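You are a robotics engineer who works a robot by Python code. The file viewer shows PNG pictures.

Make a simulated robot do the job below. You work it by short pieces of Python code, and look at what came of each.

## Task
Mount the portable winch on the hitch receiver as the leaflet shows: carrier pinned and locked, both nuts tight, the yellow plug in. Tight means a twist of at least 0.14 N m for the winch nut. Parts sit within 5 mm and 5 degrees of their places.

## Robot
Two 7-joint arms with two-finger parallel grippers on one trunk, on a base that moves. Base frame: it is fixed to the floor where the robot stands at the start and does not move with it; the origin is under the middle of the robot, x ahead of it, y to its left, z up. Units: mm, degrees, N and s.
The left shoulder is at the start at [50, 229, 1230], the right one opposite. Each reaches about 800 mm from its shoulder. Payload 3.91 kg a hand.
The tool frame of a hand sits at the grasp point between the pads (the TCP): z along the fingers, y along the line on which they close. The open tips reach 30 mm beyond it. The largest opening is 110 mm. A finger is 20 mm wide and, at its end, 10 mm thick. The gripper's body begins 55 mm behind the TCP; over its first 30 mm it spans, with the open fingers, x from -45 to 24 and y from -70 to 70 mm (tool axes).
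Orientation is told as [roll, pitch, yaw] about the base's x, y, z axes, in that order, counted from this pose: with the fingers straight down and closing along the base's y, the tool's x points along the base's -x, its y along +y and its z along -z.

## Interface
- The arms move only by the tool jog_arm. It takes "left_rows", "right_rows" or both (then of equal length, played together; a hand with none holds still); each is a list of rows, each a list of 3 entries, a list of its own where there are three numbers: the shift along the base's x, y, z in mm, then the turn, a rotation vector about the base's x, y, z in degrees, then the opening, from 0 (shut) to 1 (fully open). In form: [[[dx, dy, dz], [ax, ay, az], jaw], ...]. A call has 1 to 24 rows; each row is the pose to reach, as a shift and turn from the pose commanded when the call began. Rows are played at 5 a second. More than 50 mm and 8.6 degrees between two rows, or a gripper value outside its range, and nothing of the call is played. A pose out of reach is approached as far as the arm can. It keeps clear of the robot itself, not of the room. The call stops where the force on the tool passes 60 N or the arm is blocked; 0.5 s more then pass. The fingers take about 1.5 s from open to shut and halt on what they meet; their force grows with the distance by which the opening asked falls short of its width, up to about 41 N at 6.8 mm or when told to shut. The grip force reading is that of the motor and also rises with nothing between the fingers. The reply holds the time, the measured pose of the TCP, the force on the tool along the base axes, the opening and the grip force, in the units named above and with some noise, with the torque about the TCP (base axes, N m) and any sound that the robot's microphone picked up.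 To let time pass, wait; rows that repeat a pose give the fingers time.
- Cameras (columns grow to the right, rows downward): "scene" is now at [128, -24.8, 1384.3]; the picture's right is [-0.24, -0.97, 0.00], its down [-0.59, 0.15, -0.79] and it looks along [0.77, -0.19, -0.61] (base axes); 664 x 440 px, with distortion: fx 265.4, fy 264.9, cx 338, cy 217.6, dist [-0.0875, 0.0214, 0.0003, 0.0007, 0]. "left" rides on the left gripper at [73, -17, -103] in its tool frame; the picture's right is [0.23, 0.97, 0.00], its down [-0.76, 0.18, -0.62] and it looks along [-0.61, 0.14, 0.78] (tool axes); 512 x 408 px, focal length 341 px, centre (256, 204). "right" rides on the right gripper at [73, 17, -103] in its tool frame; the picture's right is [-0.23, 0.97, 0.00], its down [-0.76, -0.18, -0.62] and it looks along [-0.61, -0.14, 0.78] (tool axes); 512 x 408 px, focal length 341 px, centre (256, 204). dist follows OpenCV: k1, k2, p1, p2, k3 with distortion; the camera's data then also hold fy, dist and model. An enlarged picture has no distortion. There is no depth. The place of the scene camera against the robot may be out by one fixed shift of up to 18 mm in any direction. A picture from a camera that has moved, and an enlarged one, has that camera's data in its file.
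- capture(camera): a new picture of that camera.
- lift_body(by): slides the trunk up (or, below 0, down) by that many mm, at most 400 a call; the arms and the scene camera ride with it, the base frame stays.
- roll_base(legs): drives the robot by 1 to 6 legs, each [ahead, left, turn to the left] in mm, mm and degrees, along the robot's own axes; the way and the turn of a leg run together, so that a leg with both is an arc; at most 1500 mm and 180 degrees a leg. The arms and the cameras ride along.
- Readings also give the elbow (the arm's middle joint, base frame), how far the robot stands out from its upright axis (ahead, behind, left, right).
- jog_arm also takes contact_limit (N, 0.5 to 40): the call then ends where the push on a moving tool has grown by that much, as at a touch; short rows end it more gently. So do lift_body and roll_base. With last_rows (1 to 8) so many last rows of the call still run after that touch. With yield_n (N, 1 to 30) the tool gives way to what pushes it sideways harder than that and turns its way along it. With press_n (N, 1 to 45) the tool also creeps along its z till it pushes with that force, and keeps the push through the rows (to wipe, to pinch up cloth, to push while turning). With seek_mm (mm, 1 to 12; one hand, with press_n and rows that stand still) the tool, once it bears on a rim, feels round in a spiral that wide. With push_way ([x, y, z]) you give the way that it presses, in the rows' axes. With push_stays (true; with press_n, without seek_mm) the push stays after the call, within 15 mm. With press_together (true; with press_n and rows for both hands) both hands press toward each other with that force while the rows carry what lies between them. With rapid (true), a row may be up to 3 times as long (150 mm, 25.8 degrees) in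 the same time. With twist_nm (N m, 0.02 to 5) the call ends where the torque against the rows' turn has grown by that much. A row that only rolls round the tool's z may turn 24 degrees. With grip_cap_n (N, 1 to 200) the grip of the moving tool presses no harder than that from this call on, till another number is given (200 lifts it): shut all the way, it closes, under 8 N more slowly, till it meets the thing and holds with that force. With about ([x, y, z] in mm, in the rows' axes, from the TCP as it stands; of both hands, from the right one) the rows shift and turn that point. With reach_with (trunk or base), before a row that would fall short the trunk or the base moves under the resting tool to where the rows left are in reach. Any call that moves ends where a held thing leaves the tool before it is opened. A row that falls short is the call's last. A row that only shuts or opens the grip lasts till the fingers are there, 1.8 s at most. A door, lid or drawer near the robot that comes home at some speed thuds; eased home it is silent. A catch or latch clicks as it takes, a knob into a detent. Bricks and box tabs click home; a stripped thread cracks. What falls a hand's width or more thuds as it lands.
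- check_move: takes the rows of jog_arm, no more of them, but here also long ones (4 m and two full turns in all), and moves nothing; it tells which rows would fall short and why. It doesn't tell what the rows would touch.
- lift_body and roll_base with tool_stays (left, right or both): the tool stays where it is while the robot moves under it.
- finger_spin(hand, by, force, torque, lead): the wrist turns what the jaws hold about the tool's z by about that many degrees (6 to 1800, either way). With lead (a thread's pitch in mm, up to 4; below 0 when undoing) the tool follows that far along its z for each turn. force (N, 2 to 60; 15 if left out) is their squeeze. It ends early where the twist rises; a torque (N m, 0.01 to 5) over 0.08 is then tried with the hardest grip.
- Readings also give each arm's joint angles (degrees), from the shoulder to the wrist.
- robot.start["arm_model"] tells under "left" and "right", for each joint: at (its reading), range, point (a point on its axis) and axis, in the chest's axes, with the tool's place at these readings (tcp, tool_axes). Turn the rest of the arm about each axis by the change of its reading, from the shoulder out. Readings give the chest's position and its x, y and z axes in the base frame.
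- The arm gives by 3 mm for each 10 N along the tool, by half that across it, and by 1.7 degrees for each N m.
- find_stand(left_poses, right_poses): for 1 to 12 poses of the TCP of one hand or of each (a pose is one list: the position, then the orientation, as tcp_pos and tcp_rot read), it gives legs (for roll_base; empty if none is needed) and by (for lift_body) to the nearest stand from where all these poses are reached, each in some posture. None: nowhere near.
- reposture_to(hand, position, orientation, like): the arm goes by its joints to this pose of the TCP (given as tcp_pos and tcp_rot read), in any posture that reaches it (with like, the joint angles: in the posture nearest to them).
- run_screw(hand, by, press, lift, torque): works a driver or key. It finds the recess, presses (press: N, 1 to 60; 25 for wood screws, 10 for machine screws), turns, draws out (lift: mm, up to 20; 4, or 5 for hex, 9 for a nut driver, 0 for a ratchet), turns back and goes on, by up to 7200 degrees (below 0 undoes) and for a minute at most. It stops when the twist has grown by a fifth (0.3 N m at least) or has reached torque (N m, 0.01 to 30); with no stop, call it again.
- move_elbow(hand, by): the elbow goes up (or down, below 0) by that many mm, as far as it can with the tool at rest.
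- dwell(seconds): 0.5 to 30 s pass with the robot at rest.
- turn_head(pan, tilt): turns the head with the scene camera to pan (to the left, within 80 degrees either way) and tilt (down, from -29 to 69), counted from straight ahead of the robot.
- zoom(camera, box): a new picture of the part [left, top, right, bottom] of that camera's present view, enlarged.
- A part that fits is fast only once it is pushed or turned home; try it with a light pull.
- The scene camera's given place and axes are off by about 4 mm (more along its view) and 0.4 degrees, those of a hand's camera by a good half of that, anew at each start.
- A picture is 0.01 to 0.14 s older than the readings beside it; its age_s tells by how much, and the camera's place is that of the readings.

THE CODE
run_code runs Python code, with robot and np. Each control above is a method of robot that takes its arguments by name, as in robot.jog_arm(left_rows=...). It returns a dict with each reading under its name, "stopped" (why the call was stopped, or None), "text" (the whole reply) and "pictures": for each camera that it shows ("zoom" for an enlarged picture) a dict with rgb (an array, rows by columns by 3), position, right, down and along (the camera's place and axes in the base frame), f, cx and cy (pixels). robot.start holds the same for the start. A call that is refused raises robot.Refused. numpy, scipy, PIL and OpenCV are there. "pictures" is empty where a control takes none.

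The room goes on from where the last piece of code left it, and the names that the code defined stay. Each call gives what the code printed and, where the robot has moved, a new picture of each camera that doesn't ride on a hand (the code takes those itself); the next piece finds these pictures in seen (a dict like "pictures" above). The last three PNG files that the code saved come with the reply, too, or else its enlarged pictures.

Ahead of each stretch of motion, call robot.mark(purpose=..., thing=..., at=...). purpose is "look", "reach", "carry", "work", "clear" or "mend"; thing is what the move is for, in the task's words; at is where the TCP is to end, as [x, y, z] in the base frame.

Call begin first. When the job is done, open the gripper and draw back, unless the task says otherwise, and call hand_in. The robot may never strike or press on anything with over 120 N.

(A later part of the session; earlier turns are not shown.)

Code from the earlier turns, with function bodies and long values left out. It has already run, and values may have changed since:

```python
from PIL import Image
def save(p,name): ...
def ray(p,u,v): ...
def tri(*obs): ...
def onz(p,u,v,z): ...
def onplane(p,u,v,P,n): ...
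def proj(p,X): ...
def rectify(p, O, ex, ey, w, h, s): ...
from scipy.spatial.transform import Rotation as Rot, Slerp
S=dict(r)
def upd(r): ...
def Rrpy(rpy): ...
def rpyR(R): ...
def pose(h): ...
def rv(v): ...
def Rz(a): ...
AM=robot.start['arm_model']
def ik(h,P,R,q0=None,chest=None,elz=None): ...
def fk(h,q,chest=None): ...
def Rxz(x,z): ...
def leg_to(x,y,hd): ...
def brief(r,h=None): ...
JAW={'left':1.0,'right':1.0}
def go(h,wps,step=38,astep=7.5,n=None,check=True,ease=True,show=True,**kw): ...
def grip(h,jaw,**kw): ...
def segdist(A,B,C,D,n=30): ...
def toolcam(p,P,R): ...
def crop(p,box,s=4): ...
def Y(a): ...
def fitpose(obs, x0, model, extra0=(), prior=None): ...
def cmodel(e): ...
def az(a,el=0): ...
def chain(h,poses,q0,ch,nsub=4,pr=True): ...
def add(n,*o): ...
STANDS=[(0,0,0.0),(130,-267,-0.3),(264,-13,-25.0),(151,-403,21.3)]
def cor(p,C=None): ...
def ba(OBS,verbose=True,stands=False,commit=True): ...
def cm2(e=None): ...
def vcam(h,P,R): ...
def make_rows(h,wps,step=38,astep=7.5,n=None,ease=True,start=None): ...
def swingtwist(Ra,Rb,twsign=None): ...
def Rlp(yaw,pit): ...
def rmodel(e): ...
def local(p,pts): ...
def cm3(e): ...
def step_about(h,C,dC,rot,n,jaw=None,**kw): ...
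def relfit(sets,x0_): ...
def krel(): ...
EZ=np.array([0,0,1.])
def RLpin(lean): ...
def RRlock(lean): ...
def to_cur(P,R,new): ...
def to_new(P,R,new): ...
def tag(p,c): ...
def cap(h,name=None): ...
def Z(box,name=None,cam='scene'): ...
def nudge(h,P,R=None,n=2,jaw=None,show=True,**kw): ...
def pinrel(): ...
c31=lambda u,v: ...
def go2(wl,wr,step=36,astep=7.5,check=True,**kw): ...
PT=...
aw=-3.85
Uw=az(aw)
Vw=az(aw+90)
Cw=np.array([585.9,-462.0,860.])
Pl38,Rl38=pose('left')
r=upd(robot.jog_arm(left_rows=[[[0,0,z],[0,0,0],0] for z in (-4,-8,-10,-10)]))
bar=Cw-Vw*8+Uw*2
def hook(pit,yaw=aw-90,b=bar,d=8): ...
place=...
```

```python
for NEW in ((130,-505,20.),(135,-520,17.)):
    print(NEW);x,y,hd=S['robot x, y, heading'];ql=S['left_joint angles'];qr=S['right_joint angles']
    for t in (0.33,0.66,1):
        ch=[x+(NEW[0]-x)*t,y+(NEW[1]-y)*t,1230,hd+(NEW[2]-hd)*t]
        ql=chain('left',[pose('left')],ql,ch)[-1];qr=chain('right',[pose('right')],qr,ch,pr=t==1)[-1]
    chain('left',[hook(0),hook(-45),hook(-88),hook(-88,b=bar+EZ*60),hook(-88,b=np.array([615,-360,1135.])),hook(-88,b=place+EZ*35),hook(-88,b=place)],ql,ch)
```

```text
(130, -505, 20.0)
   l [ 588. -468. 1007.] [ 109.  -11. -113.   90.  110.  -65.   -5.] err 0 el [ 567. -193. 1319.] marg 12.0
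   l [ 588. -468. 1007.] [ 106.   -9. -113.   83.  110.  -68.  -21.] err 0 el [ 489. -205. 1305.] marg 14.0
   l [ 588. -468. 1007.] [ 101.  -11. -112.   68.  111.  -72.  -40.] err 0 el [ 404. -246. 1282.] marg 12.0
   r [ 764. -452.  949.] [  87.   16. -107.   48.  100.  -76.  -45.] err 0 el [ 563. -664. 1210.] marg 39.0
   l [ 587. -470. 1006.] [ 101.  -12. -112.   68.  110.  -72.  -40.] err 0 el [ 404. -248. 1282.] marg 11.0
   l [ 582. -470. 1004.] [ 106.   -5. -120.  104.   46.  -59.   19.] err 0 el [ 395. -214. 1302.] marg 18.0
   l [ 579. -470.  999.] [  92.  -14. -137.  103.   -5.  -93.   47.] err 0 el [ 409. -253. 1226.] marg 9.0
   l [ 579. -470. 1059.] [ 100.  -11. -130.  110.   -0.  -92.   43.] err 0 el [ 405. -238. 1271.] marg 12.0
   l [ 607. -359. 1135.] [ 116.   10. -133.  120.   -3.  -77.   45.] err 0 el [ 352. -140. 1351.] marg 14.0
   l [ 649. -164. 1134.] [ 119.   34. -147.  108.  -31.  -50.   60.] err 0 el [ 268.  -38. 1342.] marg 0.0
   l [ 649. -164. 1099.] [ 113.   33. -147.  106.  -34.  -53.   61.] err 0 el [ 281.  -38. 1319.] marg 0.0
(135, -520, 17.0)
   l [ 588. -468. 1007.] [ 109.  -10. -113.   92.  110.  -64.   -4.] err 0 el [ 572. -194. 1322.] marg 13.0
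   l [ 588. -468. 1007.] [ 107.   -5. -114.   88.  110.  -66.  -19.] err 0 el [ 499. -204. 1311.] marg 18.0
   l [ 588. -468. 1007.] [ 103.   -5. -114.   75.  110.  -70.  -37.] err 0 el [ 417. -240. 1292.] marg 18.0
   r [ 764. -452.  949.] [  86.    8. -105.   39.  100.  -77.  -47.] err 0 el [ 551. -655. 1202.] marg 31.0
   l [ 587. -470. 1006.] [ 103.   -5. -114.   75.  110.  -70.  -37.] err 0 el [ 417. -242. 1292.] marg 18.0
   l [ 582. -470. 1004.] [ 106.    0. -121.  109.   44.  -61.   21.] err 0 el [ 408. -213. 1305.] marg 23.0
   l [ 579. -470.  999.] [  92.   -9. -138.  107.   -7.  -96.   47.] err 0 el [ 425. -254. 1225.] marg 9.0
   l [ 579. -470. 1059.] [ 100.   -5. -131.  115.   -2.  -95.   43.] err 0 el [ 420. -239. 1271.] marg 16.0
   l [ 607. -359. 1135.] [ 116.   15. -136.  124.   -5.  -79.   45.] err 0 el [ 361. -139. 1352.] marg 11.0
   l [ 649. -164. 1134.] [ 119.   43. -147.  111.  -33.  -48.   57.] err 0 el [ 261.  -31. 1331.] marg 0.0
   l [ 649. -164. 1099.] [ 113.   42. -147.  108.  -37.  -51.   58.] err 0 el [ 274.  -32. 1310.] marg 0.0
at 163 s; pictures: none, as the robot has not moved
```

```python
r=grip('left',0.5)
NEW=(130,-505,20.);L=leg_to(*NEW);print(L)
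robot.mark(purpose='mend',thing='winch',at=list(hook(-88)[0]))
r=upd(robot.roll_base(legs=[L],tool_stays='both'));brief(r)
STANDS.append((S['chest position'][0],S['chest position'][1],S['robot x, y, heading'][2]))
pl40=cap('left','a.png');Pl40,Rl40=pose('left')
```

```text
t 164.7
stopped: None
left pos [588.3, -467.9, 1006.4] rot [-0.2, -0.1, -93.8] F [0.0, -0.5, 0.5] M [-0.04, 0.0, 0.0] open 55.2 grip 0.0 q [110.2, -16.9, -111.9, 91.2, 111.2, -63.1, 9.0] elbow [632.2, -200.0, 1323.6]
left joints allow a turn about the tool's z of: [180.0, -80.0]
base [296.8, -299.2, -3.5] chest [298.0, -299.7, 1230.6]
[np.float64(-196.0), np.float64(-181.0), 23.5]
t 170.7
stopped: None
left pos [591.1, -469.7, 1005.9] rot [-0.1, 0.3, -93.9] F [0.4, 1.3, 0.2] M [0.02, -0.01, 0.01] open 55.2 grip 0.0 q [101.1, -11.3, -112.1, 68.3, 109.9, -72.4, -39.4] elbow [412.5, -245.2, 1280.1]
right pos [768.5, -453.7, 947.4] rot [-0.1, 0.2, 94.8] F [-0.2, 0.2, -0.6] M [0.0, 0.0, -0.01] open 10.7 grip 20.2 q [86.8, 16.4, -105.4, 47.7, 98.7, -76.0, -44.2] elbow [565.3, -668.0, 1209.5]
base [132.9, -509.6, 19.9] chest [134.2, -505.7, 1230.4]
at 171 s; pictures: scene, a.png
```

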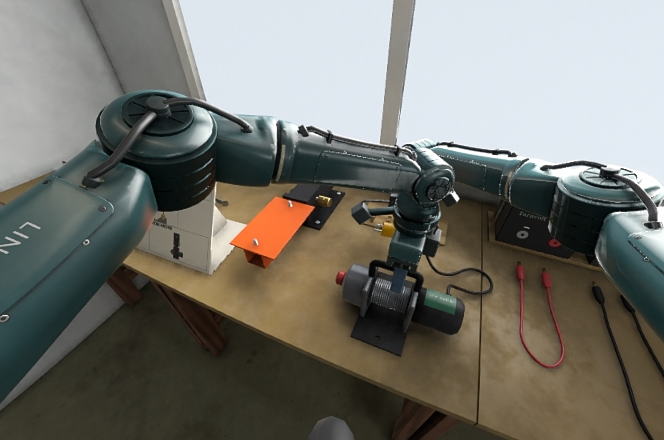

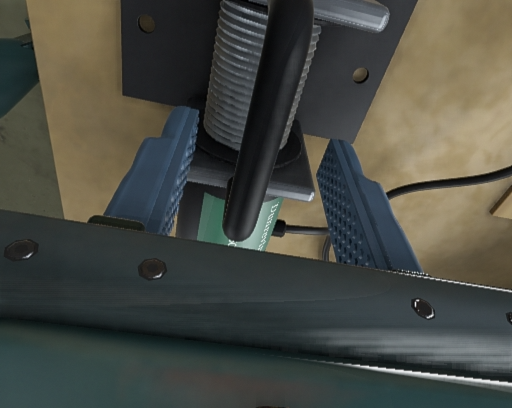

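```python
bar=np.array([588.3,-469.5,998.5])
wp=[(*hook(p,b=bar),j) for p,j in ((-22,0.42),(-45,0.38),(-67,0.36),(-90,0.34))]
r=go('left',wp,astep=7)
pl41=cap('left','a.png');Pl41,Rl41=pose('left')
z70=Z([325,235,485,365],'b.png')
```

```text
15 rows
t 174.2
stopped: None
left pos [580.6, -469.1, 999.0] rot [90.0, 0.0, -93.9] F [0.1, 0.0, -0.4] M [-0.01, -0.01, 0.01] open 37.9 grip 0.1 q [81.8, -5.4, -129.1, 102.8, -17.6, -92.9, 34.4] elbow [401.4, -214.2, 1173.6]
left joints allow a turn about the tool's z of: [230.0, -190.0]
base [132.9, -509.7, 19.9] chest [134.0, -505.9, 1230.1]
at 174 s; pictures: scene, a.png, b.png
```

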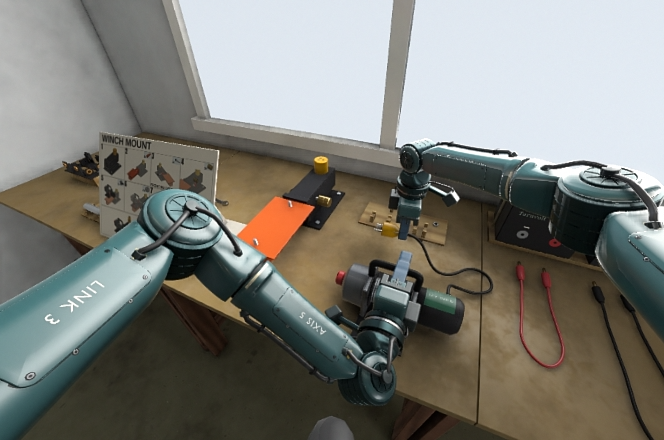

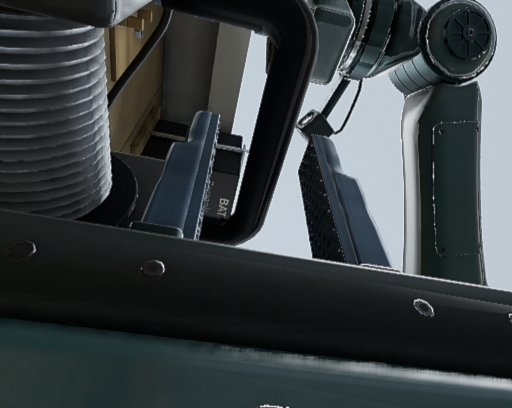

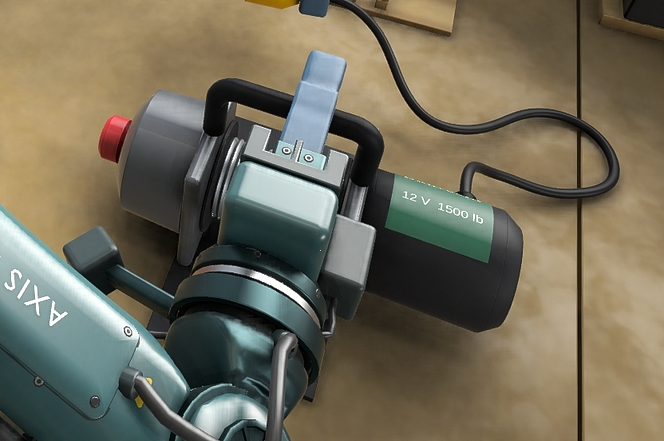

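```python
d=list(Uw*6+EZ*1.5)
r=upd(robot.jog_arm(left_rows=[[d,[0,0,0],0.22],[d,[0,0,0],0]]));JAW['left']=0;brief(r,'left')
pl42=cap('left','a.png');Pl42,Rl42=pose('left')
robot.mark(purpose='carry',thing='winch',at=[655,-165,1099])
r=upd(robot.jog_arm(left_rows=[[[0,0,z],[0,0,0],0] for z in (5,11,17,20,20,20)]));brief(r,'left');print([l for l in r['text'].split('\n') if 'mean' in l])
pl43=cap('left','b.png');Pl43,Rl43=pose('left')
z71=Z([325,235,485,365],'c.png')
```

```text
t 175.8
stopped: None
left pos [586.3, -469.3, 997.9] rot [89.8, 0.5, -93.9] F [-2.4, -1.0, -9.0] M [0.16, -0.08, 0.05] open 13.6 grip 41.5 q [82.0, -5.4, -128.9, 101.9, -17.3, -91.7, 34.2] elbow [404.4, -213.3, 1174.1]
left joints allow a turn about the tool's z of: [230.0, -190.0]
base [132.9, -509.7, 19.9] chest [134.6, -505.9, 1229.9]
t 178.1
stopped: None
left pos [587.7, -470.1, 1019.7] rot [89.1, 0.3, -94.0] F [1.1, 0.0, -36.1] M [0.13, 0.11, -0.05] open 13.6 grip 41.4 q [84.5, -4.0, -126.1, 105.5, -15.1, -91.6, 32.0] elbow [404.4, -205.1, 1187.3]
left joints allow a turn about the tool's z of: [230.0, -200.0]
base [132.9, -509.7, 19.9] chest [136.7, -506.8, 1230.1]
['left_mean force: [-0.33, -0.51, -36.25]', 'right_mean force: [0.15, 0.36, -0.7]']
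at 178 s; pictures: scene, a.png, b.png, c.png
```

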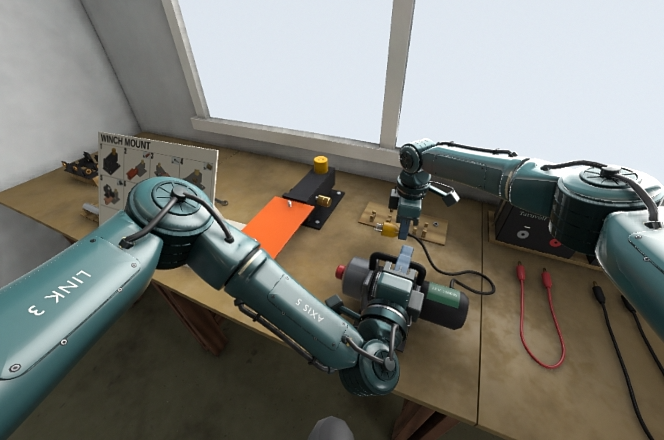

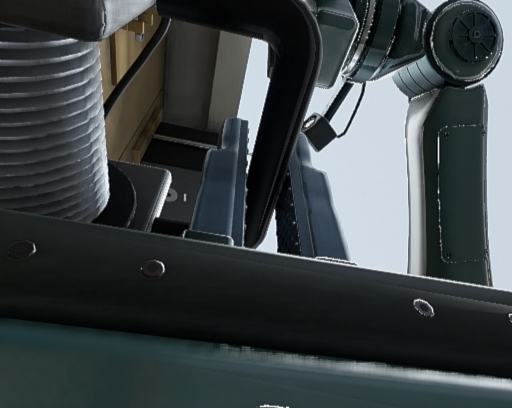

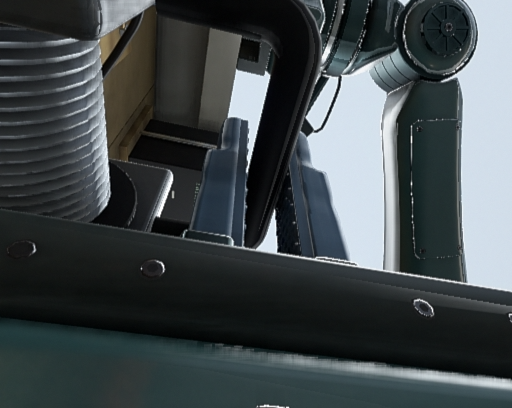

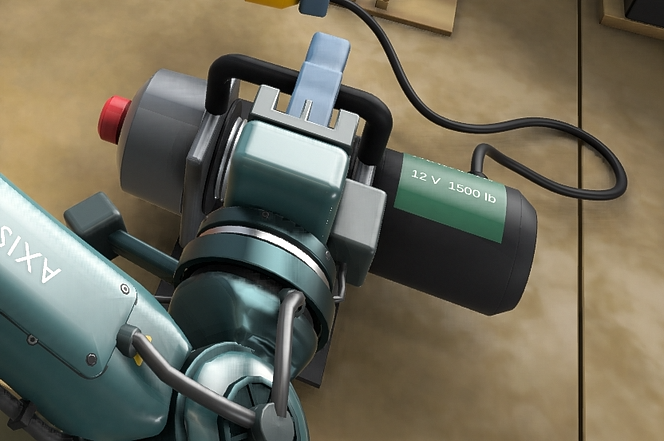

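```python
HF0=np.array([510.9,-456.8,860.]);HR0=HF0+Uw*150
WF=Rl42.T@(HF0-Pl42);WR=Rl42.T@(HR0-Pl42);print(WF.round(1),WR.round(1))
SF=PT['m_studR'].copy();SR=PT['m_studF'].copy()   # stud near the robot, stud near the receiver
astud=np.degrees(np.arctan2(*(SR-SF)[1::-1]));print(astud)
Rpl=Rz(astud-aw)@Rl42
Ppl=(SF+SR)/2-Rpl@(WF+WR)/2;print('holes at stud tops',Ppl)
hovW=Ppl+EZ*20+[-1,0,0]
r=go('left',[([590,-450,1080],Rl42,0),([598,-340,1132],Rl42,0),([640,-220,1136],Rpl,0),(hovW,Rpl,0)],step=24)
pl44=cap('left','a.png');Pl44,Rl44=pose('left')
z72=Z([205,150,345,290],'b.png');pr44=cap('right','c.png')
```

```text
[   6.1 -138.2  -75.6] [   6.3 -137.7   74.4]
-3.2672004155169194
holes at stud tops [ 657.9951489  -164.90797704 1111.6       ]
18 rows
t 182.1
stopped: None
left pos [655.2, -163.1, 1124.1] rot [89.4, -0.5, -93.5] F [-0.3, -1.6, -35.5] M [-0.07, 0.04, -0.16] open 13.6 grip 41.2 q [99.7, 46.6, -121.9, 107.6, -31.3, -42.9, 39.1] elbow [240.8, 5.2, 1259.7]
left joints allow a turn about the tool's z of: [230.0, -290.0]
base [132.9, -509.7, 19.9] chest [138.3, -503.5, 1229.7]
at 182 s; pictures: scene, a.png, b.png, c.png
```

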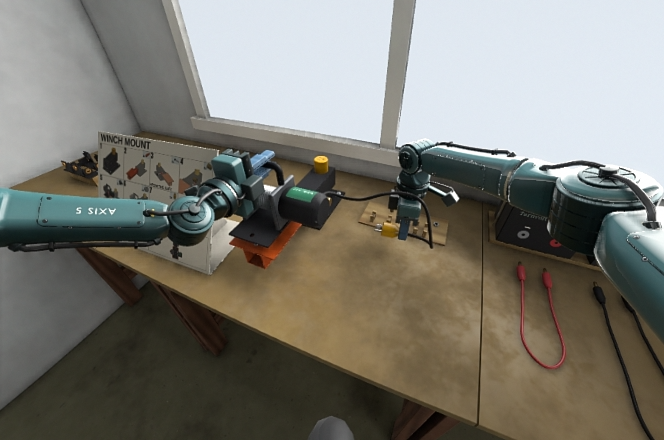

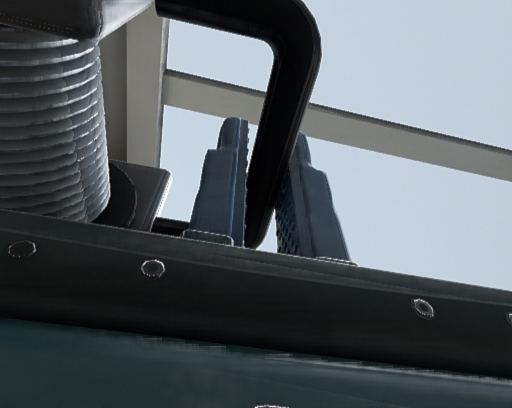

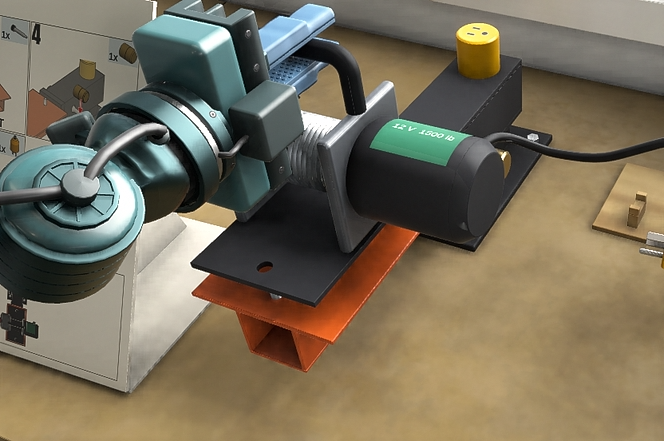

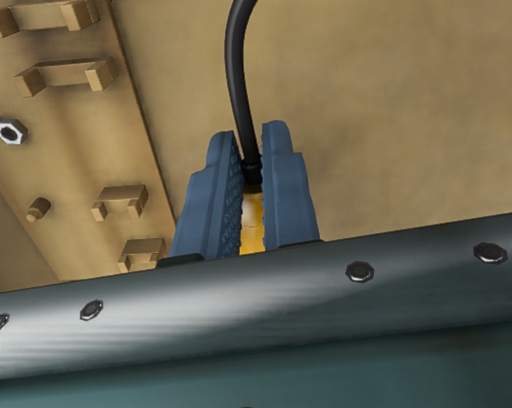

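```python
z73=Z([222,210,302,272],'a.png');z74=Z([325,165,485,285],'b.png')
```

```text
at 182 s; pictures: a.png, b.png
```

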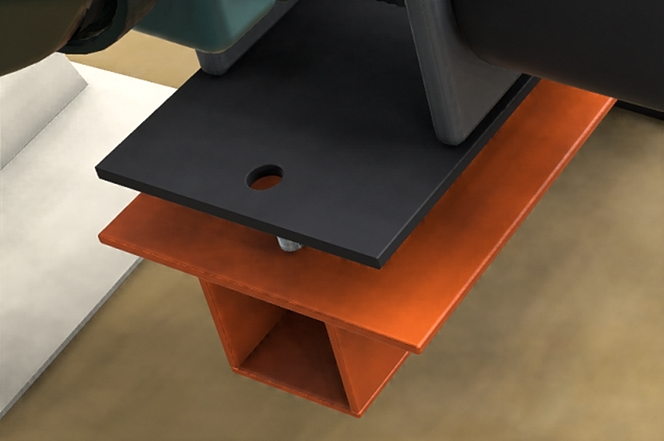

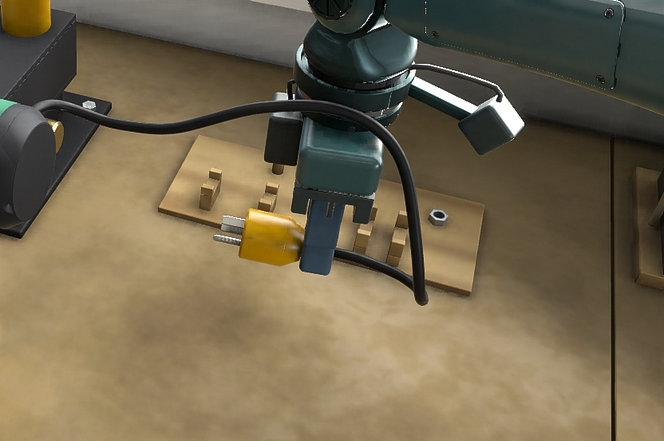

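```python
Us=az(astud);Vs=az(astud+90);Fs=np.column_stack([Us,Vs,EZ])
c=cor(z73)
zP=957.3
a=onz(c,98,236,zP);b=onz(c,419,348,zP);e=onz(c,616,99,zP);print('plate',a,b,PT['m_pRL'],PT['m_pRR'],np.linalg.norm(a-b),np.degrees(np.arctan2(*(e-b)[1::-1])),np.degrees(np.arctan2(*(a-b)[1::-1]))-90)
sb=onz(c,290,244,zP);print('stud base',sb,SF,(sb-(a+b)/2)@Fs)
hk=Pl44+Rl44@WF;print('kin hole',hk,(hk-SF)@Fs)
for zz in (hk[2]-3,hk[2],hk[2]+3):
    A_=onz(c,95,167,zz);B_=onz(c,381,259,zz);E_=onz(c,540,78,zz);h=onz(c,265.5,177,zz)
    print(round(zz,1),'hole-stud',((h-sb)@Fs).round(1),'w',np.linalg.norm(A_-B_).round(1),'yaw',np.degrees(np.arctan2(*(E_-B_)[1::-1])).round(2),(np.degrees(np.arctan2(*(A_-B_)[1::-1]))-90).round(2))
c0=cor(tag(seen['scene'],'scene'))
```

```text
plate [566.2 -90.  957.3] [ 559.3 -209.6  957.3] [565.2 -93.2 959.3] [ 558.5 -212.3  956.8] 119.79887311656984 -3.517077203537519 -3.3018656744350494
stud base [ 583.4 -149.5  957.3] [ 582.9 -153.2  973.5] [20.59933787  1.47640763  0.        ]
kin hole [ 578.60838384 -153.46666616  986.62730012] [-4.26944262 -0.51082268 13.12730012]
983.6 hole-stud [ 1.9  3.9 26.3] w 104.0 yaw -4.49 -2.54
986.6 hole-stud [-0.5  1.5 29.3] w 103.2 yaw -4.46 -2.55
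989.6 hole-stud [-2.7 -1.1 32.3] w 102.5 yaw -4.43 -2.52
at 182 s; pictures: none, as the robot has not moved
```

```python
stud_s=(a+b)/2+Us*22.6
def wmeas(p,FL,FR,hole,zz):
    c=cor(p);A_=onz(c,*FL,zz);B_=onz(c,*FR,zz);h=onz(c,*hole,zz);print('hole-stud',((h-stud_s)@Fs).round(1),'w',np.linalg.norm(A_-B_).round(1))
C=Pl44+Rl44@((WF+WR)/2)
rot=Rot.from_matrix(Rpl@Rl44.T).as_rotvec(degrees=True);print(rot)
r=step_about('left',C,Us*2.8-Vs*1.5-EZ*5,rot*0.6,3)
Pl45,Rl45=pose('left');hk=Pl45+Rl45@WF;print('kin hole',((hk-SF)@Fs).round(1),((Pl45+Rl45@WR-SR)@Fs).round(1))
z75=Z([222,210,302,272],'a.png')
```

```text
[ 0.97444449 -0.4587536   0.1827942 ]
t 183.0
stopped: None
left pos [658.1, -166.9, 1119.9] rot [89.6, 0.3, -93.3] F [0.0, -1.7, -35.5] M [-0.08, 0.07, -0.17] open 13.6 grip 40.9 q [99.0, 45.5, -121.8, 107.0, -31.4, -43.9, 38.6] elbow [248.0, -0.5, 1254.3]
left joints allow a turn about the tool's z of: [230.0, -290.0]
base [132.9, -509.7, 19.9] chest [138.2, -503.4, 1229.7]
kin hole [-0.7 -2.5  8.7] [ 0.2 -2.4  7.8]
at 183 s; pictures: scene, a.png
```

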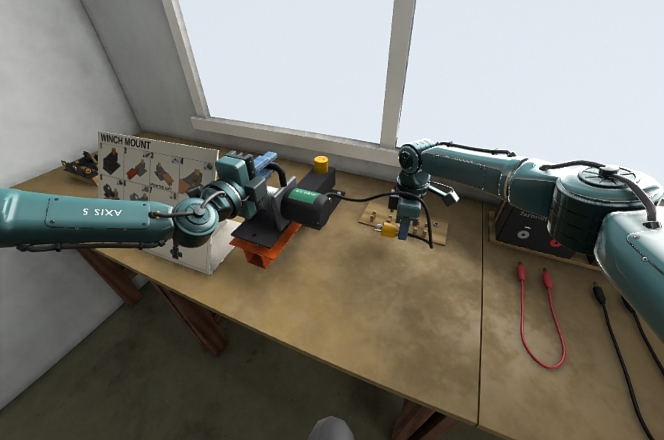

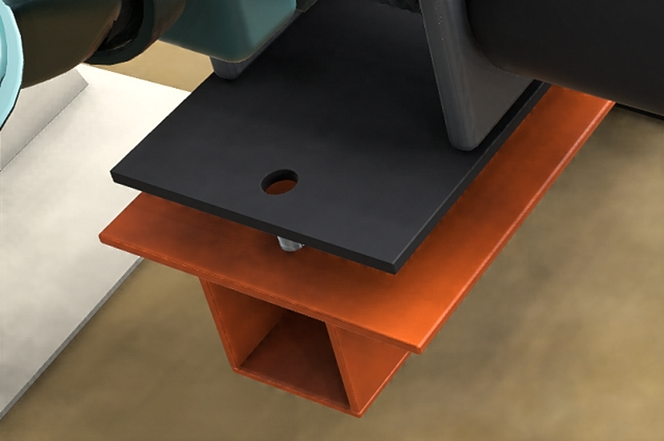

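```python
wmeas(z75,(110,171),(394,265),(280,182),hk[2])
robot.mark(purpose='carry',thing='winch',at=list(Pl45-EZ*22))
rows=[[list(Vs*1.2-EZ*d),[0,0,0],0] for d in (2,4,6,8,10,12,15,18,21,24,27,30)]
r=upd(robot.jog_arm(left_rows=rows,contact_limit=10));brief(r,'left')
Pl46,Rl46=pose('left');hk=Pl46+Rl46@WF;print('kin hole',((hk-SF)@Fs).round(1),((Pl46+Rl46@WR-SR)@Fs).round(1))
z76=Z([222,210,302,272],'a.png')
```

```text
hole-stud [ 0.7  1.2 24.9] w 103.7
t 184.9
stopped: stopped in row 7 (left hand): the force on the tool changed by as much as was asked; the commanded pose now lies on the row's line, as far along as the tool got
left pos [657.5, -167.2, 1116.3] rot [90.2, 1.0, -93.1] F [-1.4, -0.1, -19.9] M [0.06, 0.02, -0.2] open 13.6 grip 41.3 q [97.6, 45.3, -121.3, 106.3, -32.9, -44.5, 38.6] elbow [247.4, 1.6, 1249.4]
left joints allow a turn about the tool's z of: [230.0, -290.0]
stopped in row 7 (left hand): the force on the tool changed by as much as was asked; the commanded pose now lies on the row's line, as far along as the tool got
base [132.9, -509.7, 19.9] chest [135.8, -504.7, 1230.7]
kin hole [ 0.1 -1.4  4.4] [ 1.  -0.8  5.1]
at 185 s; pictures: scene, a.png
```

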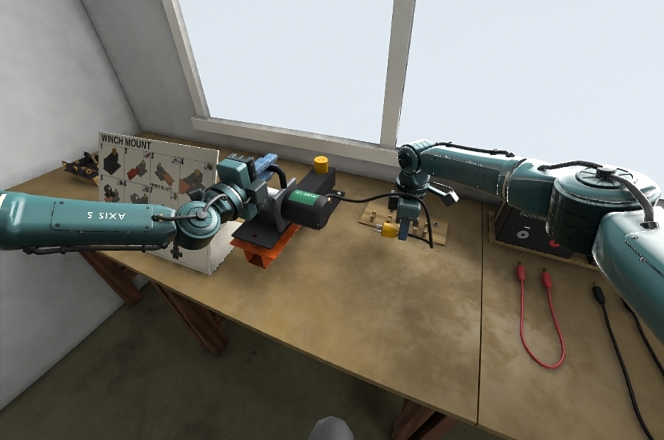

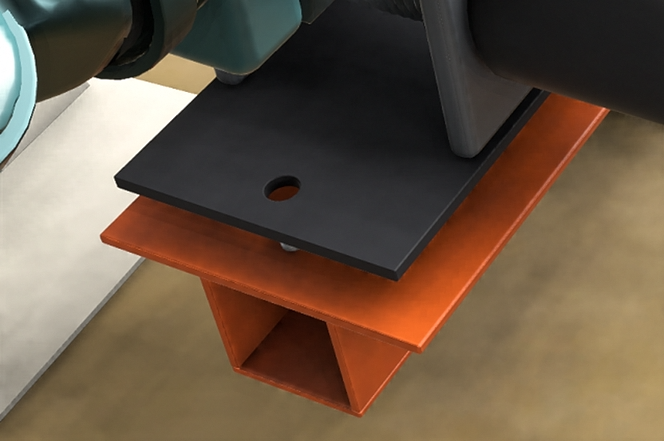

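```python
z77=Z([240,228,272,252],'a.png')
c=cor(z76)
a=onz(c,100,236,zP);b=onz(c,421,348,zP);stud_s=(a+b)/2+Us*22.6;print(stud_s,proj(c,stud_s),proj(c,stud_s+EZ*16.5))
for zz in (977,978.3,980,982): print(zz,end=' ');wmeas(z76,(114,178),(398,273),(282.5,188),zz)
print([proj(cor(z77),stud_s+EZ*k) for k in (0,16.5,21)])
```

```text
[ 585.3132661  -151.28803064  957.3       ] [299.7 241.1] [289.  204.2]
977 hole-stud [ 2.8  3.7 19.7] w 105.2
978.3 hole-stud [ 1.7  2.6 21. ] w 104.9
980 hole-stud [ 0.4  1.2 22.7] w 104.4
982 hole-stud [-1.1 -0.4 24.7] w 103.9
[array([345.4, 280.9]), array([323.5, 205.6]), array([317.4, 184.6])]
at 185 s; pictures: a.png
```

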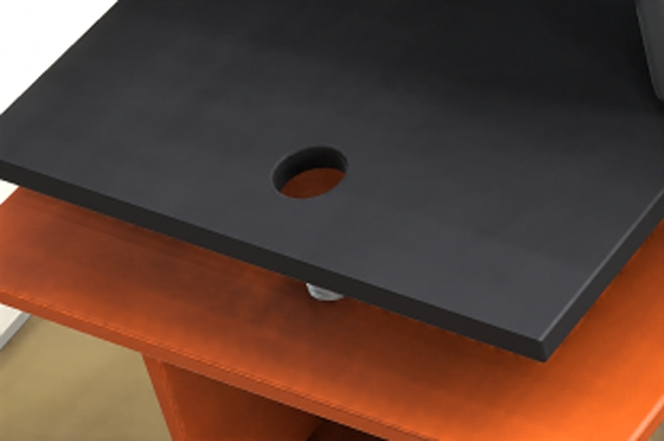

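```python
c=cor(z77);print(c['position'].round())
def circ(c,C,rad,n=72): return np.array([proj(c,C+rad*az(t)) for t in np.arange(0,360,360/n)])
from PIL import ImageDraw
def overlay(p,polys,name,s=2,box=None):
    im=Image.fromarray(p['rgb']);im=im.resize((im.width*s,im.height*s),Image.BICUBIC);d=ImageDraw.Draw(im)
    for pts,col in polys: d.line([tuple(x*s) for x in np.vstack([pts,pts[:1]])],fill=col,width=1)
    if box: im=im.crop([b*s for b in box])
    im.save(name)
sb=onz(c,324,288,zP);h=onz(c,310,172,zP+21.2);print('stud',sb,'hole-stud',((h-sb)@Fs).round(1))
overlay(z77,[(circ(c,sb,4),'lime'),(circ(c,sb+EZ*16.7,3),'cyan'),(circ(c,h,5.5),'yellow'),(circ(c,h-EZ*4.5,5.5),'red')],'a.png',s=4,box=(230,120,400,320))
```

```text
[ 262. -458. 1381.]
stud [ 582.9 -149.   957.3] hole-stud [ 4.2  0.3 21.2]
at 185 s; pictures: a.png
```

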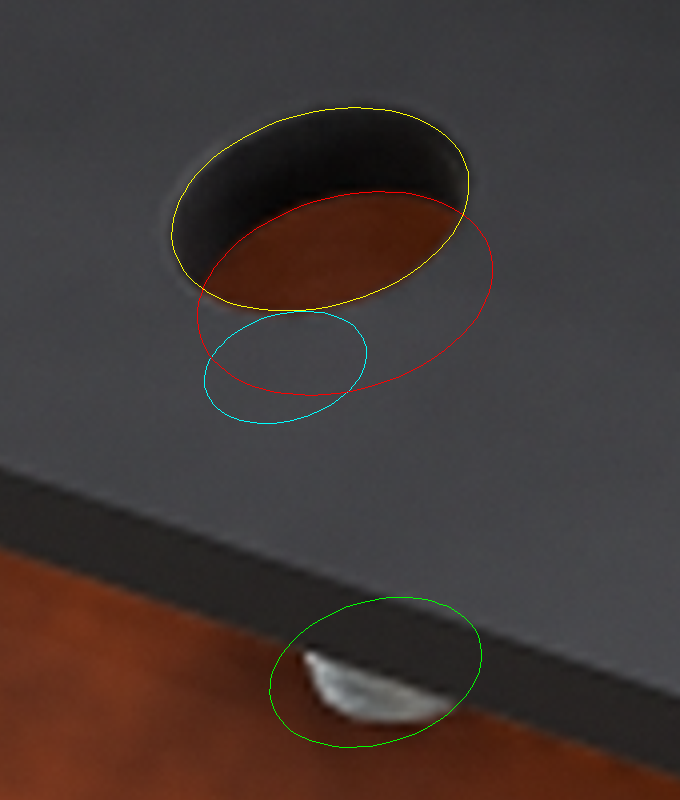

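```python
sb=onz(c,332,282,zP);print('hole-stud',((h-sb)@Fs).round(1))
dsh=-Us*2.5-Vs*1.3
r=upd(robot.jog_arm(left_rows=[[[0,0,5],[0,0,0],0],[list(dsh*0.6+EZ*7),[0,0,0],0],[list(dsh+EZ*7),[0,0,0],0]]));brief(r,'left')
Pl47,Rl47=pose('left');print('moved front',((Pl47+Rl47@WF-Pl46-Rl46@WF)@Fs).round(1),'rear',((Pl47+Rl47@WR-Pl46-Rl46@WR)@Fs).round(1))
z78=Z([240,228,272,252],'a.png')
```

```text
hole-stud [ 2.7  0.8 21.2]
t 186.0
stopped: None
left pos [654.3, -168.9, 1114.0] rot [89.9, 0.4, -93.1] F [-0.4, -1.7, -35.2] M [-0.1, 0.02, -0.18] open 13.6 grip 40.7 q [97.5, 45.7, -121.3, 107.3, -32.3, -45.0, 38.2] elbow [246.5, -0.3, 1250.6]
left joints allow a turn about the tool's z of: [230.0, -290.0]
base [132.9, -509.7, 19.9] chest [137.5, -504.3, 1230.8]
moved front [-3.8 -3.3 -2. ] rear [-3.8 -3.3 -2.8]
at 186 s; pictures: scene, a.png
```

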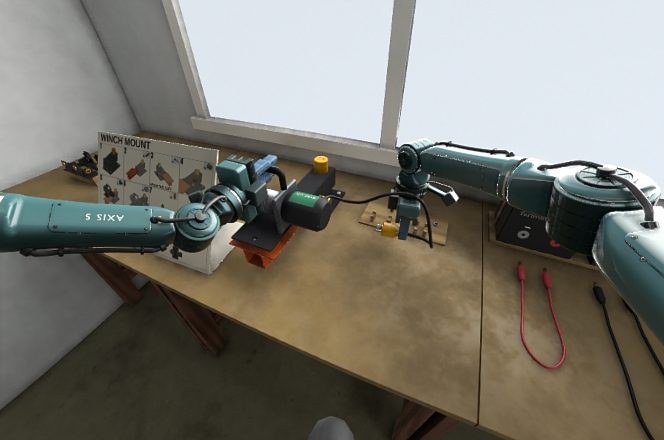

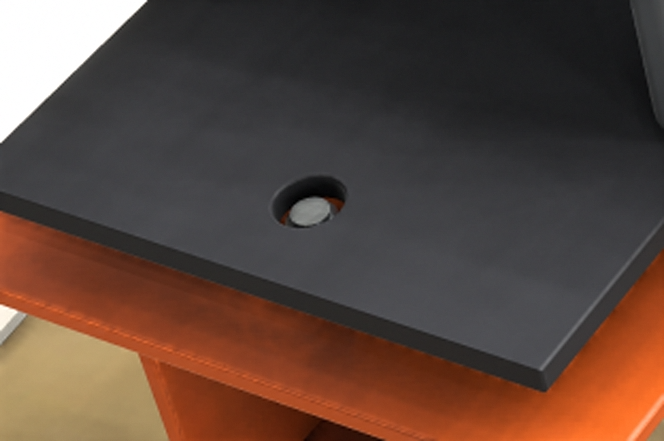

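```python
rows=[[list(-EZ*d),[0,0,0],0] for d in (3,6,9,12,15,18,20,22,24,26,28)]
r=upd(robot.jog_arm(left_rows=rows,contact_limit=28));brief(r,'left')
Pl48,Rl48=pose('left');print('kin hole',((Pl48+Rl48@WF-SF)@Fs).round(1),((Pl48+Rl48@WR-SR)@Fs).round(1))
z79=Z([222,210,302,272],'a.png')
```

```text
t 188.4
stopped: None
left pos [656.2, -168.0, 1100.3] rot [91.0, 0.9, -92.7] F [-2.9, -1.7, -12.4] M [-0.01, 0.2, -0.04] open 13.6 grip 40.8 q [93.9, 45.0, -120.2, 105.4, -36.2, -46.4, 39.6] elbow [249.6, 3.4, 1238.1]
left joints allow a turn about the tool's z of: [230.0, -300.0]
base [132.9, -509.7, 19.9] chest [136.6, -504.6, 1231.8]
kin hole [  0.8  -3.  -12.6] [ 1.6 -1.4 -9.9]
at 188 s; pictures: scene, a.png
```

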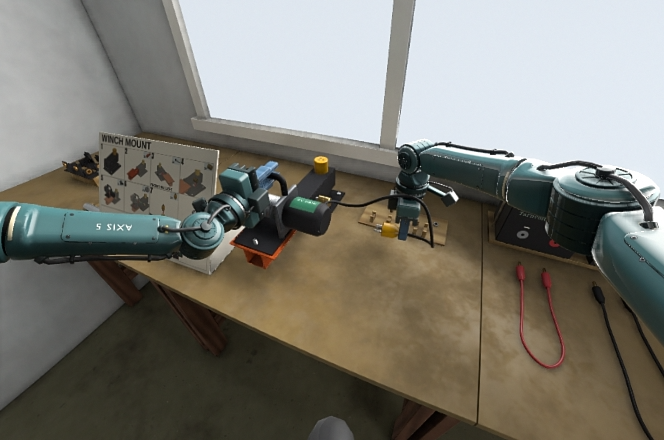

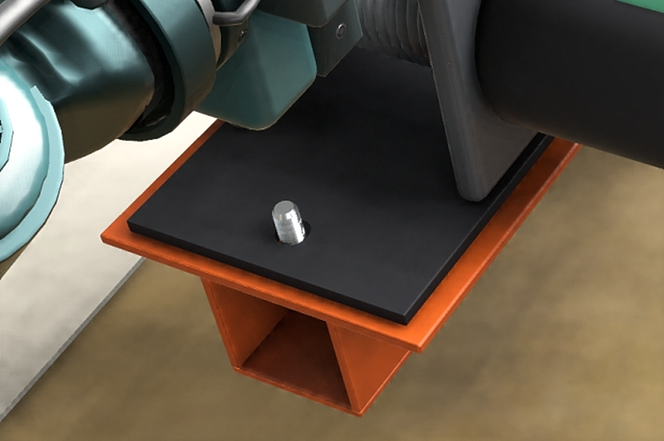

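```python
robot.mark(purpose='clear',thing='winch',at=list(Pl48-Us*60))
r=upd(robot.jog_arm(left_rows=[[[0,0,-2.5],[0,0,0],0],[[0,0,-2.5],[0,0,0],0.4]]));JAW['left']=0.4;brief(r,'left')
pl49=cap('left','a.png')
z80=Z([215,150,365,275],'b.png')
```

```text
t 190.3
stopped: None
left pos [656.5, -166.8, 1087.9] rot [91.1, 0.9, -93.3] F [0.2, 0.4, -0.1] M [0.0, -0.01, 0.02] open 43.6 grip 0.1 q [92.2, 44.3, -120.7, 103.6, -39.2, -46.5, 42.0] elbow [256.0, -2.6, 1228.8]
left joints allow a turn about the tool's z of: [230.0, -300.0]
base [132.9, -509.7, 19.9] chest [135.3, -505.6, 1232.0]
at 190 s; pictures: scene, a.png, b.png
```

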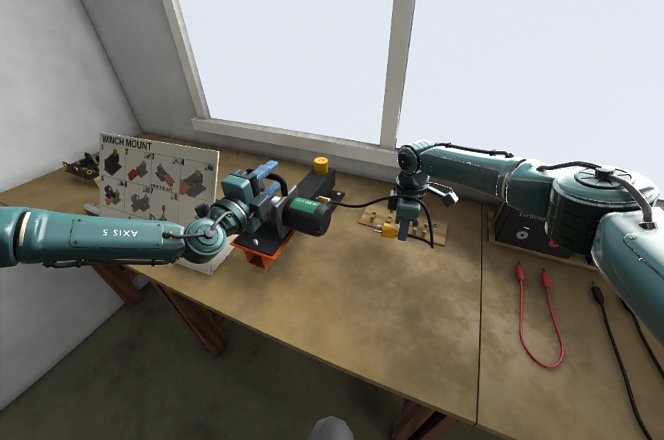

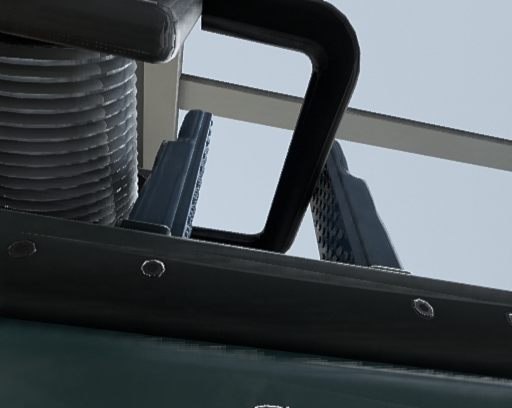

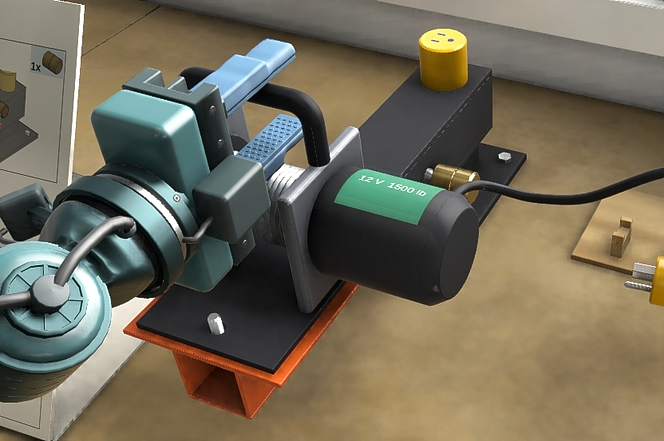

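```python
NEW=(272,-330,15.)
Pl,Rl=pose('left');Pr,Rr_=pose('right')
Pt,Rt=to_cur([640,50,1250],Y(-90),NEW);print(Pt.round(),rpyR(Rt).round())
fR,ang,tw=swingtwist(Rl,Rt)
robot.mark(purpose='clear',thing='winch',at=list(Pt))
r=go('left',[(Pl-Us*8+EZ*9,Rl,0.4),(Pl-Us*55+EZ*12,Rl,0.4),([565,-145,1160],fR(0.35),0.38),(Pt+[30,-10,-20],fR(0.8),0.36),(Pt,Rt,0.35)])
robot.mark(purpose='carry',thing='yellow plug',at=[765,-454,897])
r=upd(robot.jog_arm(right_rows=[[[-2*min(1,d/30),0,-d],[0,0,0],0] for d in (10,25,38,44,48,51,54,56)],contact_limit=4));brief(r,'right')
pr50=cap('right','a.png');z81=Z([315,155,495,290],'b.png')
```

```text
[ 467. -100. 1250.] [  0.   0. -85.]
16 rows
t 194.0
stopped: None
left pos [466.4, -101.8, 1250.9] rot [-0.1, -0.1, -85.0] F [0.3, 0.4, 0.0] M [0.04, 0.01, -0.02] open 39.2 grip 0.1 q [141.0, 45.0, -123.9, 91.8, 123.7, -95.1, -67.2] elbow [177.7, -25.9, 1402.8]
left joints allow a turn about the tool's z of: [110.0, -250.0]
base [132.9, -509.7, 19.9] chest [135.0, -506.1, 1230.4]
t 197.1
stopped: stopped in row 8 (right hand): the force on the tool changed by as much as was asked; the commanded pose now lies on the row's line, as far along as the tool got
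right pos [765.2, -454.3, 896.3] rot [0.0, 0.8, 94.7] F [0.4, 2.0, -0.6] M [-0.15, 0.02, -0.02] open 10.7 grip 20.7 q [80.8, 13.3, -105.1, 41.7, 96.4, -72.6, -46.1] elbow [560.6, -651.2, 1174.0]
right joints allow a turn about the tool's z of: [220.0, -120.0]
stopped in row 8 (right hand): the force on the tool changed by as much as was asked; the commanded pose now lies on the row's line, as far along as the tool got
base [132.9, -509.7, 19.9] chest [134.7, -506.3, 1230.4]
at 197 s; pictures: scene, a.png, b.png
```

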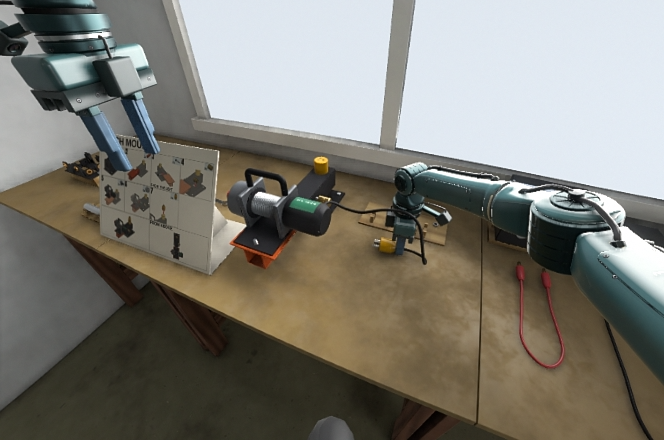

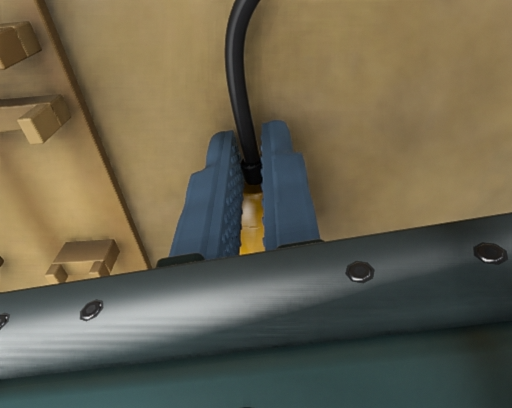

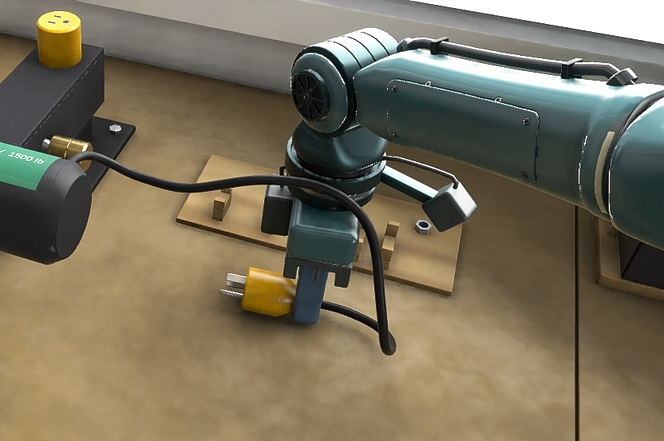

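```python
import inspect
print(STANDS, NEW, JAW)
ps=cap('scene','s.png'); pr=cap('right','r.png')
```

```text
[(0, 0, 0.0), (130, -267, -0.3), (264, -13, -25.0), (151, -403, 21.3), (61.9, -402.0, 20.9), (300.8, -299.7, -3.4), (134.2, -505.7, 19.9)] (272, -330, 15.0) {'left': 0.35, 'right': 0.0}
at 197 s; pictures: s.png, r.png
```

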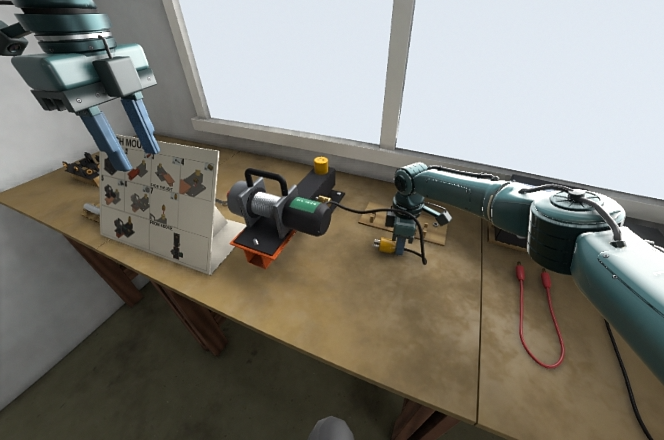

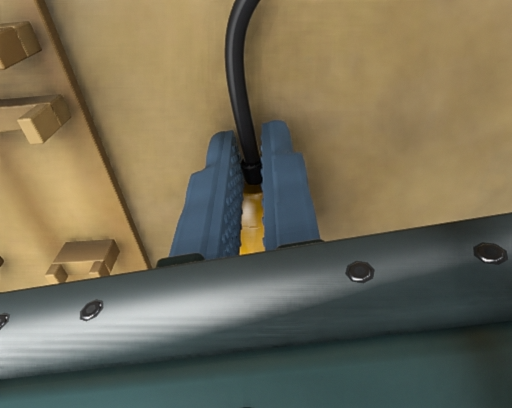

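```python
z1=Z([300,150,470,280],'z1.png')
z2=Z([95,130,225,280],'z2.png')
z3=Z([220,150,350,275],'z3.png')
print(S['text'])
```

```text
t: 197.1
left_tcp_pos: [466.3, -102.0, 1251.2]
left_tcp_rot: [0.2, 0.1, -84.9]
left_contact_force: [1.4, 0.3, 0.0]
left_moment: [0.0, -0.02, -0.01]
left_opening: 39.2
left_gripper_force: 0.2
left_joint angles: [141.1, 45.1, -123.9, 91.8, 123.7, -95.0, -67.2]
left_elbow: [177.7, -25.9, 1402.8]
right_tcp_pos: [765.2, -454.3, 896.3]
right_tcp_rot: [0.0, 0.8, 94.7]
right_contact_force: [0.4, 2.0, -0.6]
right_moment: [-0.15, 0.02, -0.02]
right_opening: 10.7
right_gripper_force: 20.7
right_joint angles: [80.8, 13.3, -105.1, 41.7, 96.4, -72.6, -46.1]
right_elbow: [560.6, -651.2, 1174.0]
right joints allow a turn about the tool's z of: [220.0, -120.0]
trunk travel left (down, up): [-451.0, 52.0]
robot x, y, heading: [132.9, -509.7, 19.9]
stands out: [672.0, 295.0, 510.0, 350.0]
chest position: [134.7, -506.3, 1230.4]
chest axes: [[0.9404, 0.3402, 0.0], [-0.3402, 0.9404, -0.0002], [-0.0001, 0.0002, 1.0]]
head pan, tilt: [0.1, 39.9]
stopped in row 8 (right hand): the force on the tool changed by as much as was asked; the commanded pose now lies on the row's line, as far along as the tool got
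at 197 s; pictures: z1.png, z2.png, z3.png
```

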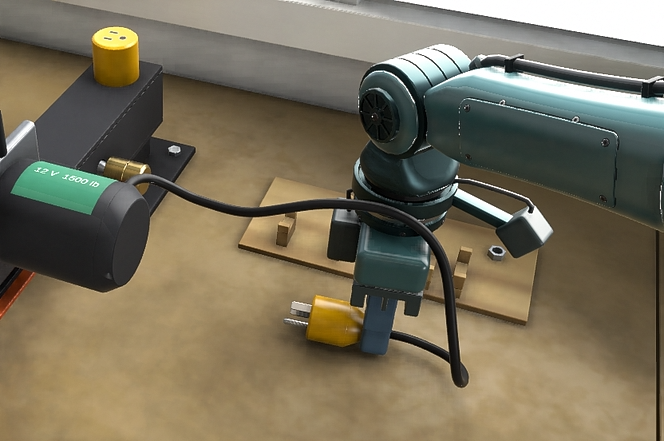

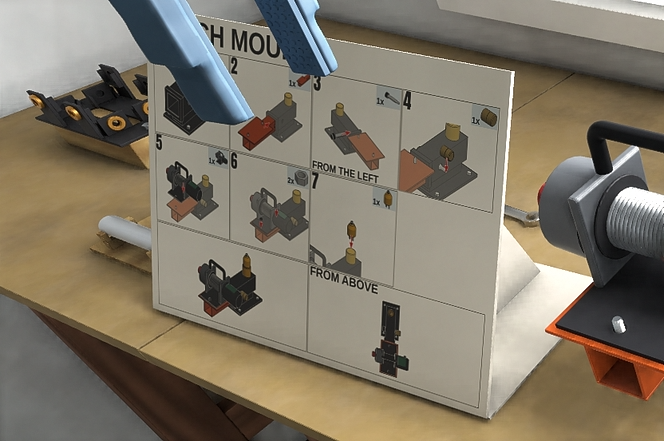

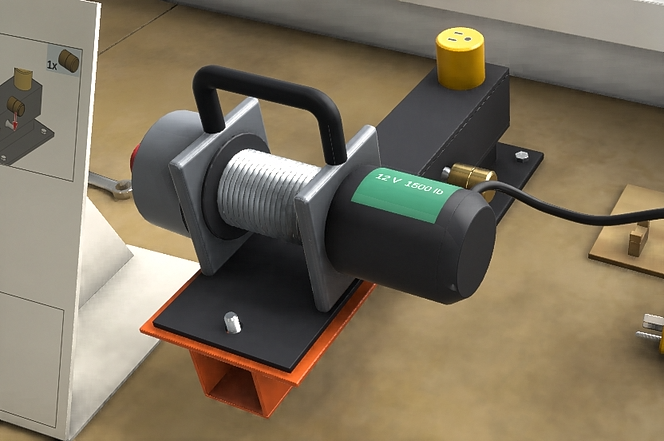

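```python
P,R=pose('right')
Rg=Y(90)
robot.mark(purpose='clear',thing='yellow plug',at=[850,-462,990])
rows=[[[0,0,0],[0,0,0],0.3]]
JAW['right']=0.3
rows+=make_rows('right',[(P+[6,0,24],R,0.34),(P+[45,-2,48],R,0.34),((850,-462,990),Rg,0.34)],step=24)
print(len(rows),robot.check_move(right_rows=rows)['text'])
```

```text
9 right hand would fall short: row 6, 7, 8, 9 (row 6: the arm is stretched; short by 19.0 mm and 0.0 degrees; no clear posture reaches the last pose from here; it does with the base 100.0 mm ahead and 0.0 to the left; it does with the tool turned by [0.0, -30.0, 0.0] degrees about the base axes; with reach_with the robot looks for a place from which the rows are in reach)
at 197 s; pictures: scene
```

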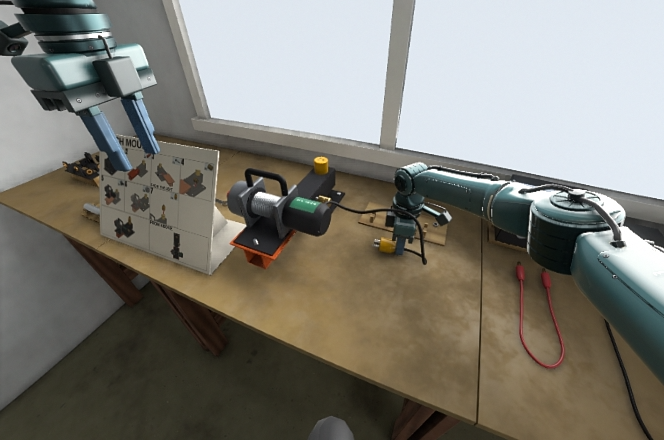

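```python
for tgt in [(800,-460,950),(805,-462,960),(800,-470,975),(810,-480,950)]:
    rows=make_rows('right',[(P+[6,0,24],R,0.34),(tgt,Rg,0.34)],step=24)
    print(tgt,robot.check_move(right_rows=rows)['text'][:200])
print(leg_to(*NEW))
print(AM['right']['range'])
```

```text
(800, -460, 950) every row is in reach
(805, -462, 960) every row is in reach
(800, -470, 975) every row is in reach
(810, -480, 950) every row is in reach
[np.float64(186.6), np.float64(129.8), -4.9]
[[-66.0, 170.0], [-23.0, 147.0], [-147.0, 147.0], [2.0, 144.0], [-164.0, 164.0], [-115.0, 115.0], [-172.0, 172.0]]
at 197 s; pictures: scene
```

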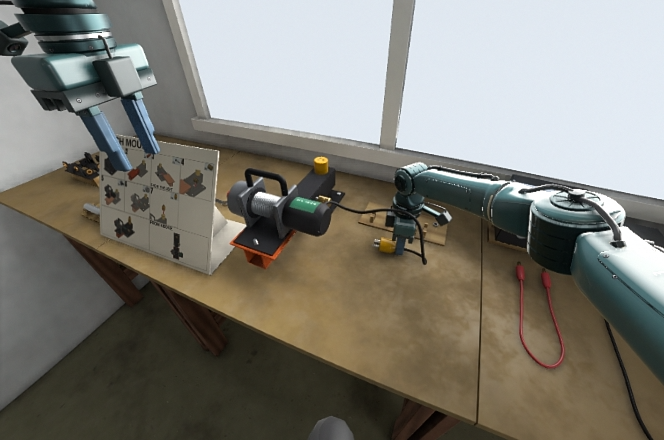

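```python
robot.mark(purpose='clear',thing='yellow plug',at=[803,-462,955])
rows=[[[0,0,0],[0,0,0],0.3]]
JAW['right']=0.3
rows+=make_rows('right',[(P+[6,0,24],R,0.34),((803,-462,955),Rg,0.34)],step=20)
r=upd(robot.jog_arm(right_rows=rows,grip_cap_n=200));JAW['right']=0.34;brief(r,'right')
z1=Z([300,150,470,280],'z1.png');pr=cap('right','r.png')
```

```text
t 199.1
stopped: None
right pos [803.4, -461.2, 955.4] rot [-0.3, 0.3, 89.9] F [-0.2, 2.0, -0.5] M [-0.23, -0.05, -0.1] open 37.2 grip 0.1 q [84.5, 9.6, -101.2, 28.6, 97.7, -79.4, -51.1] elbow [558.9, -630.2, 1197.1]
right joints allow a turn about the tool's z of: [220.0, -120.0]
base [132.9, -509.7, 19.9] chest [134.8, -506.2, 1230.4]
at 199 s; pictures: scene, z1.png, r.png
```

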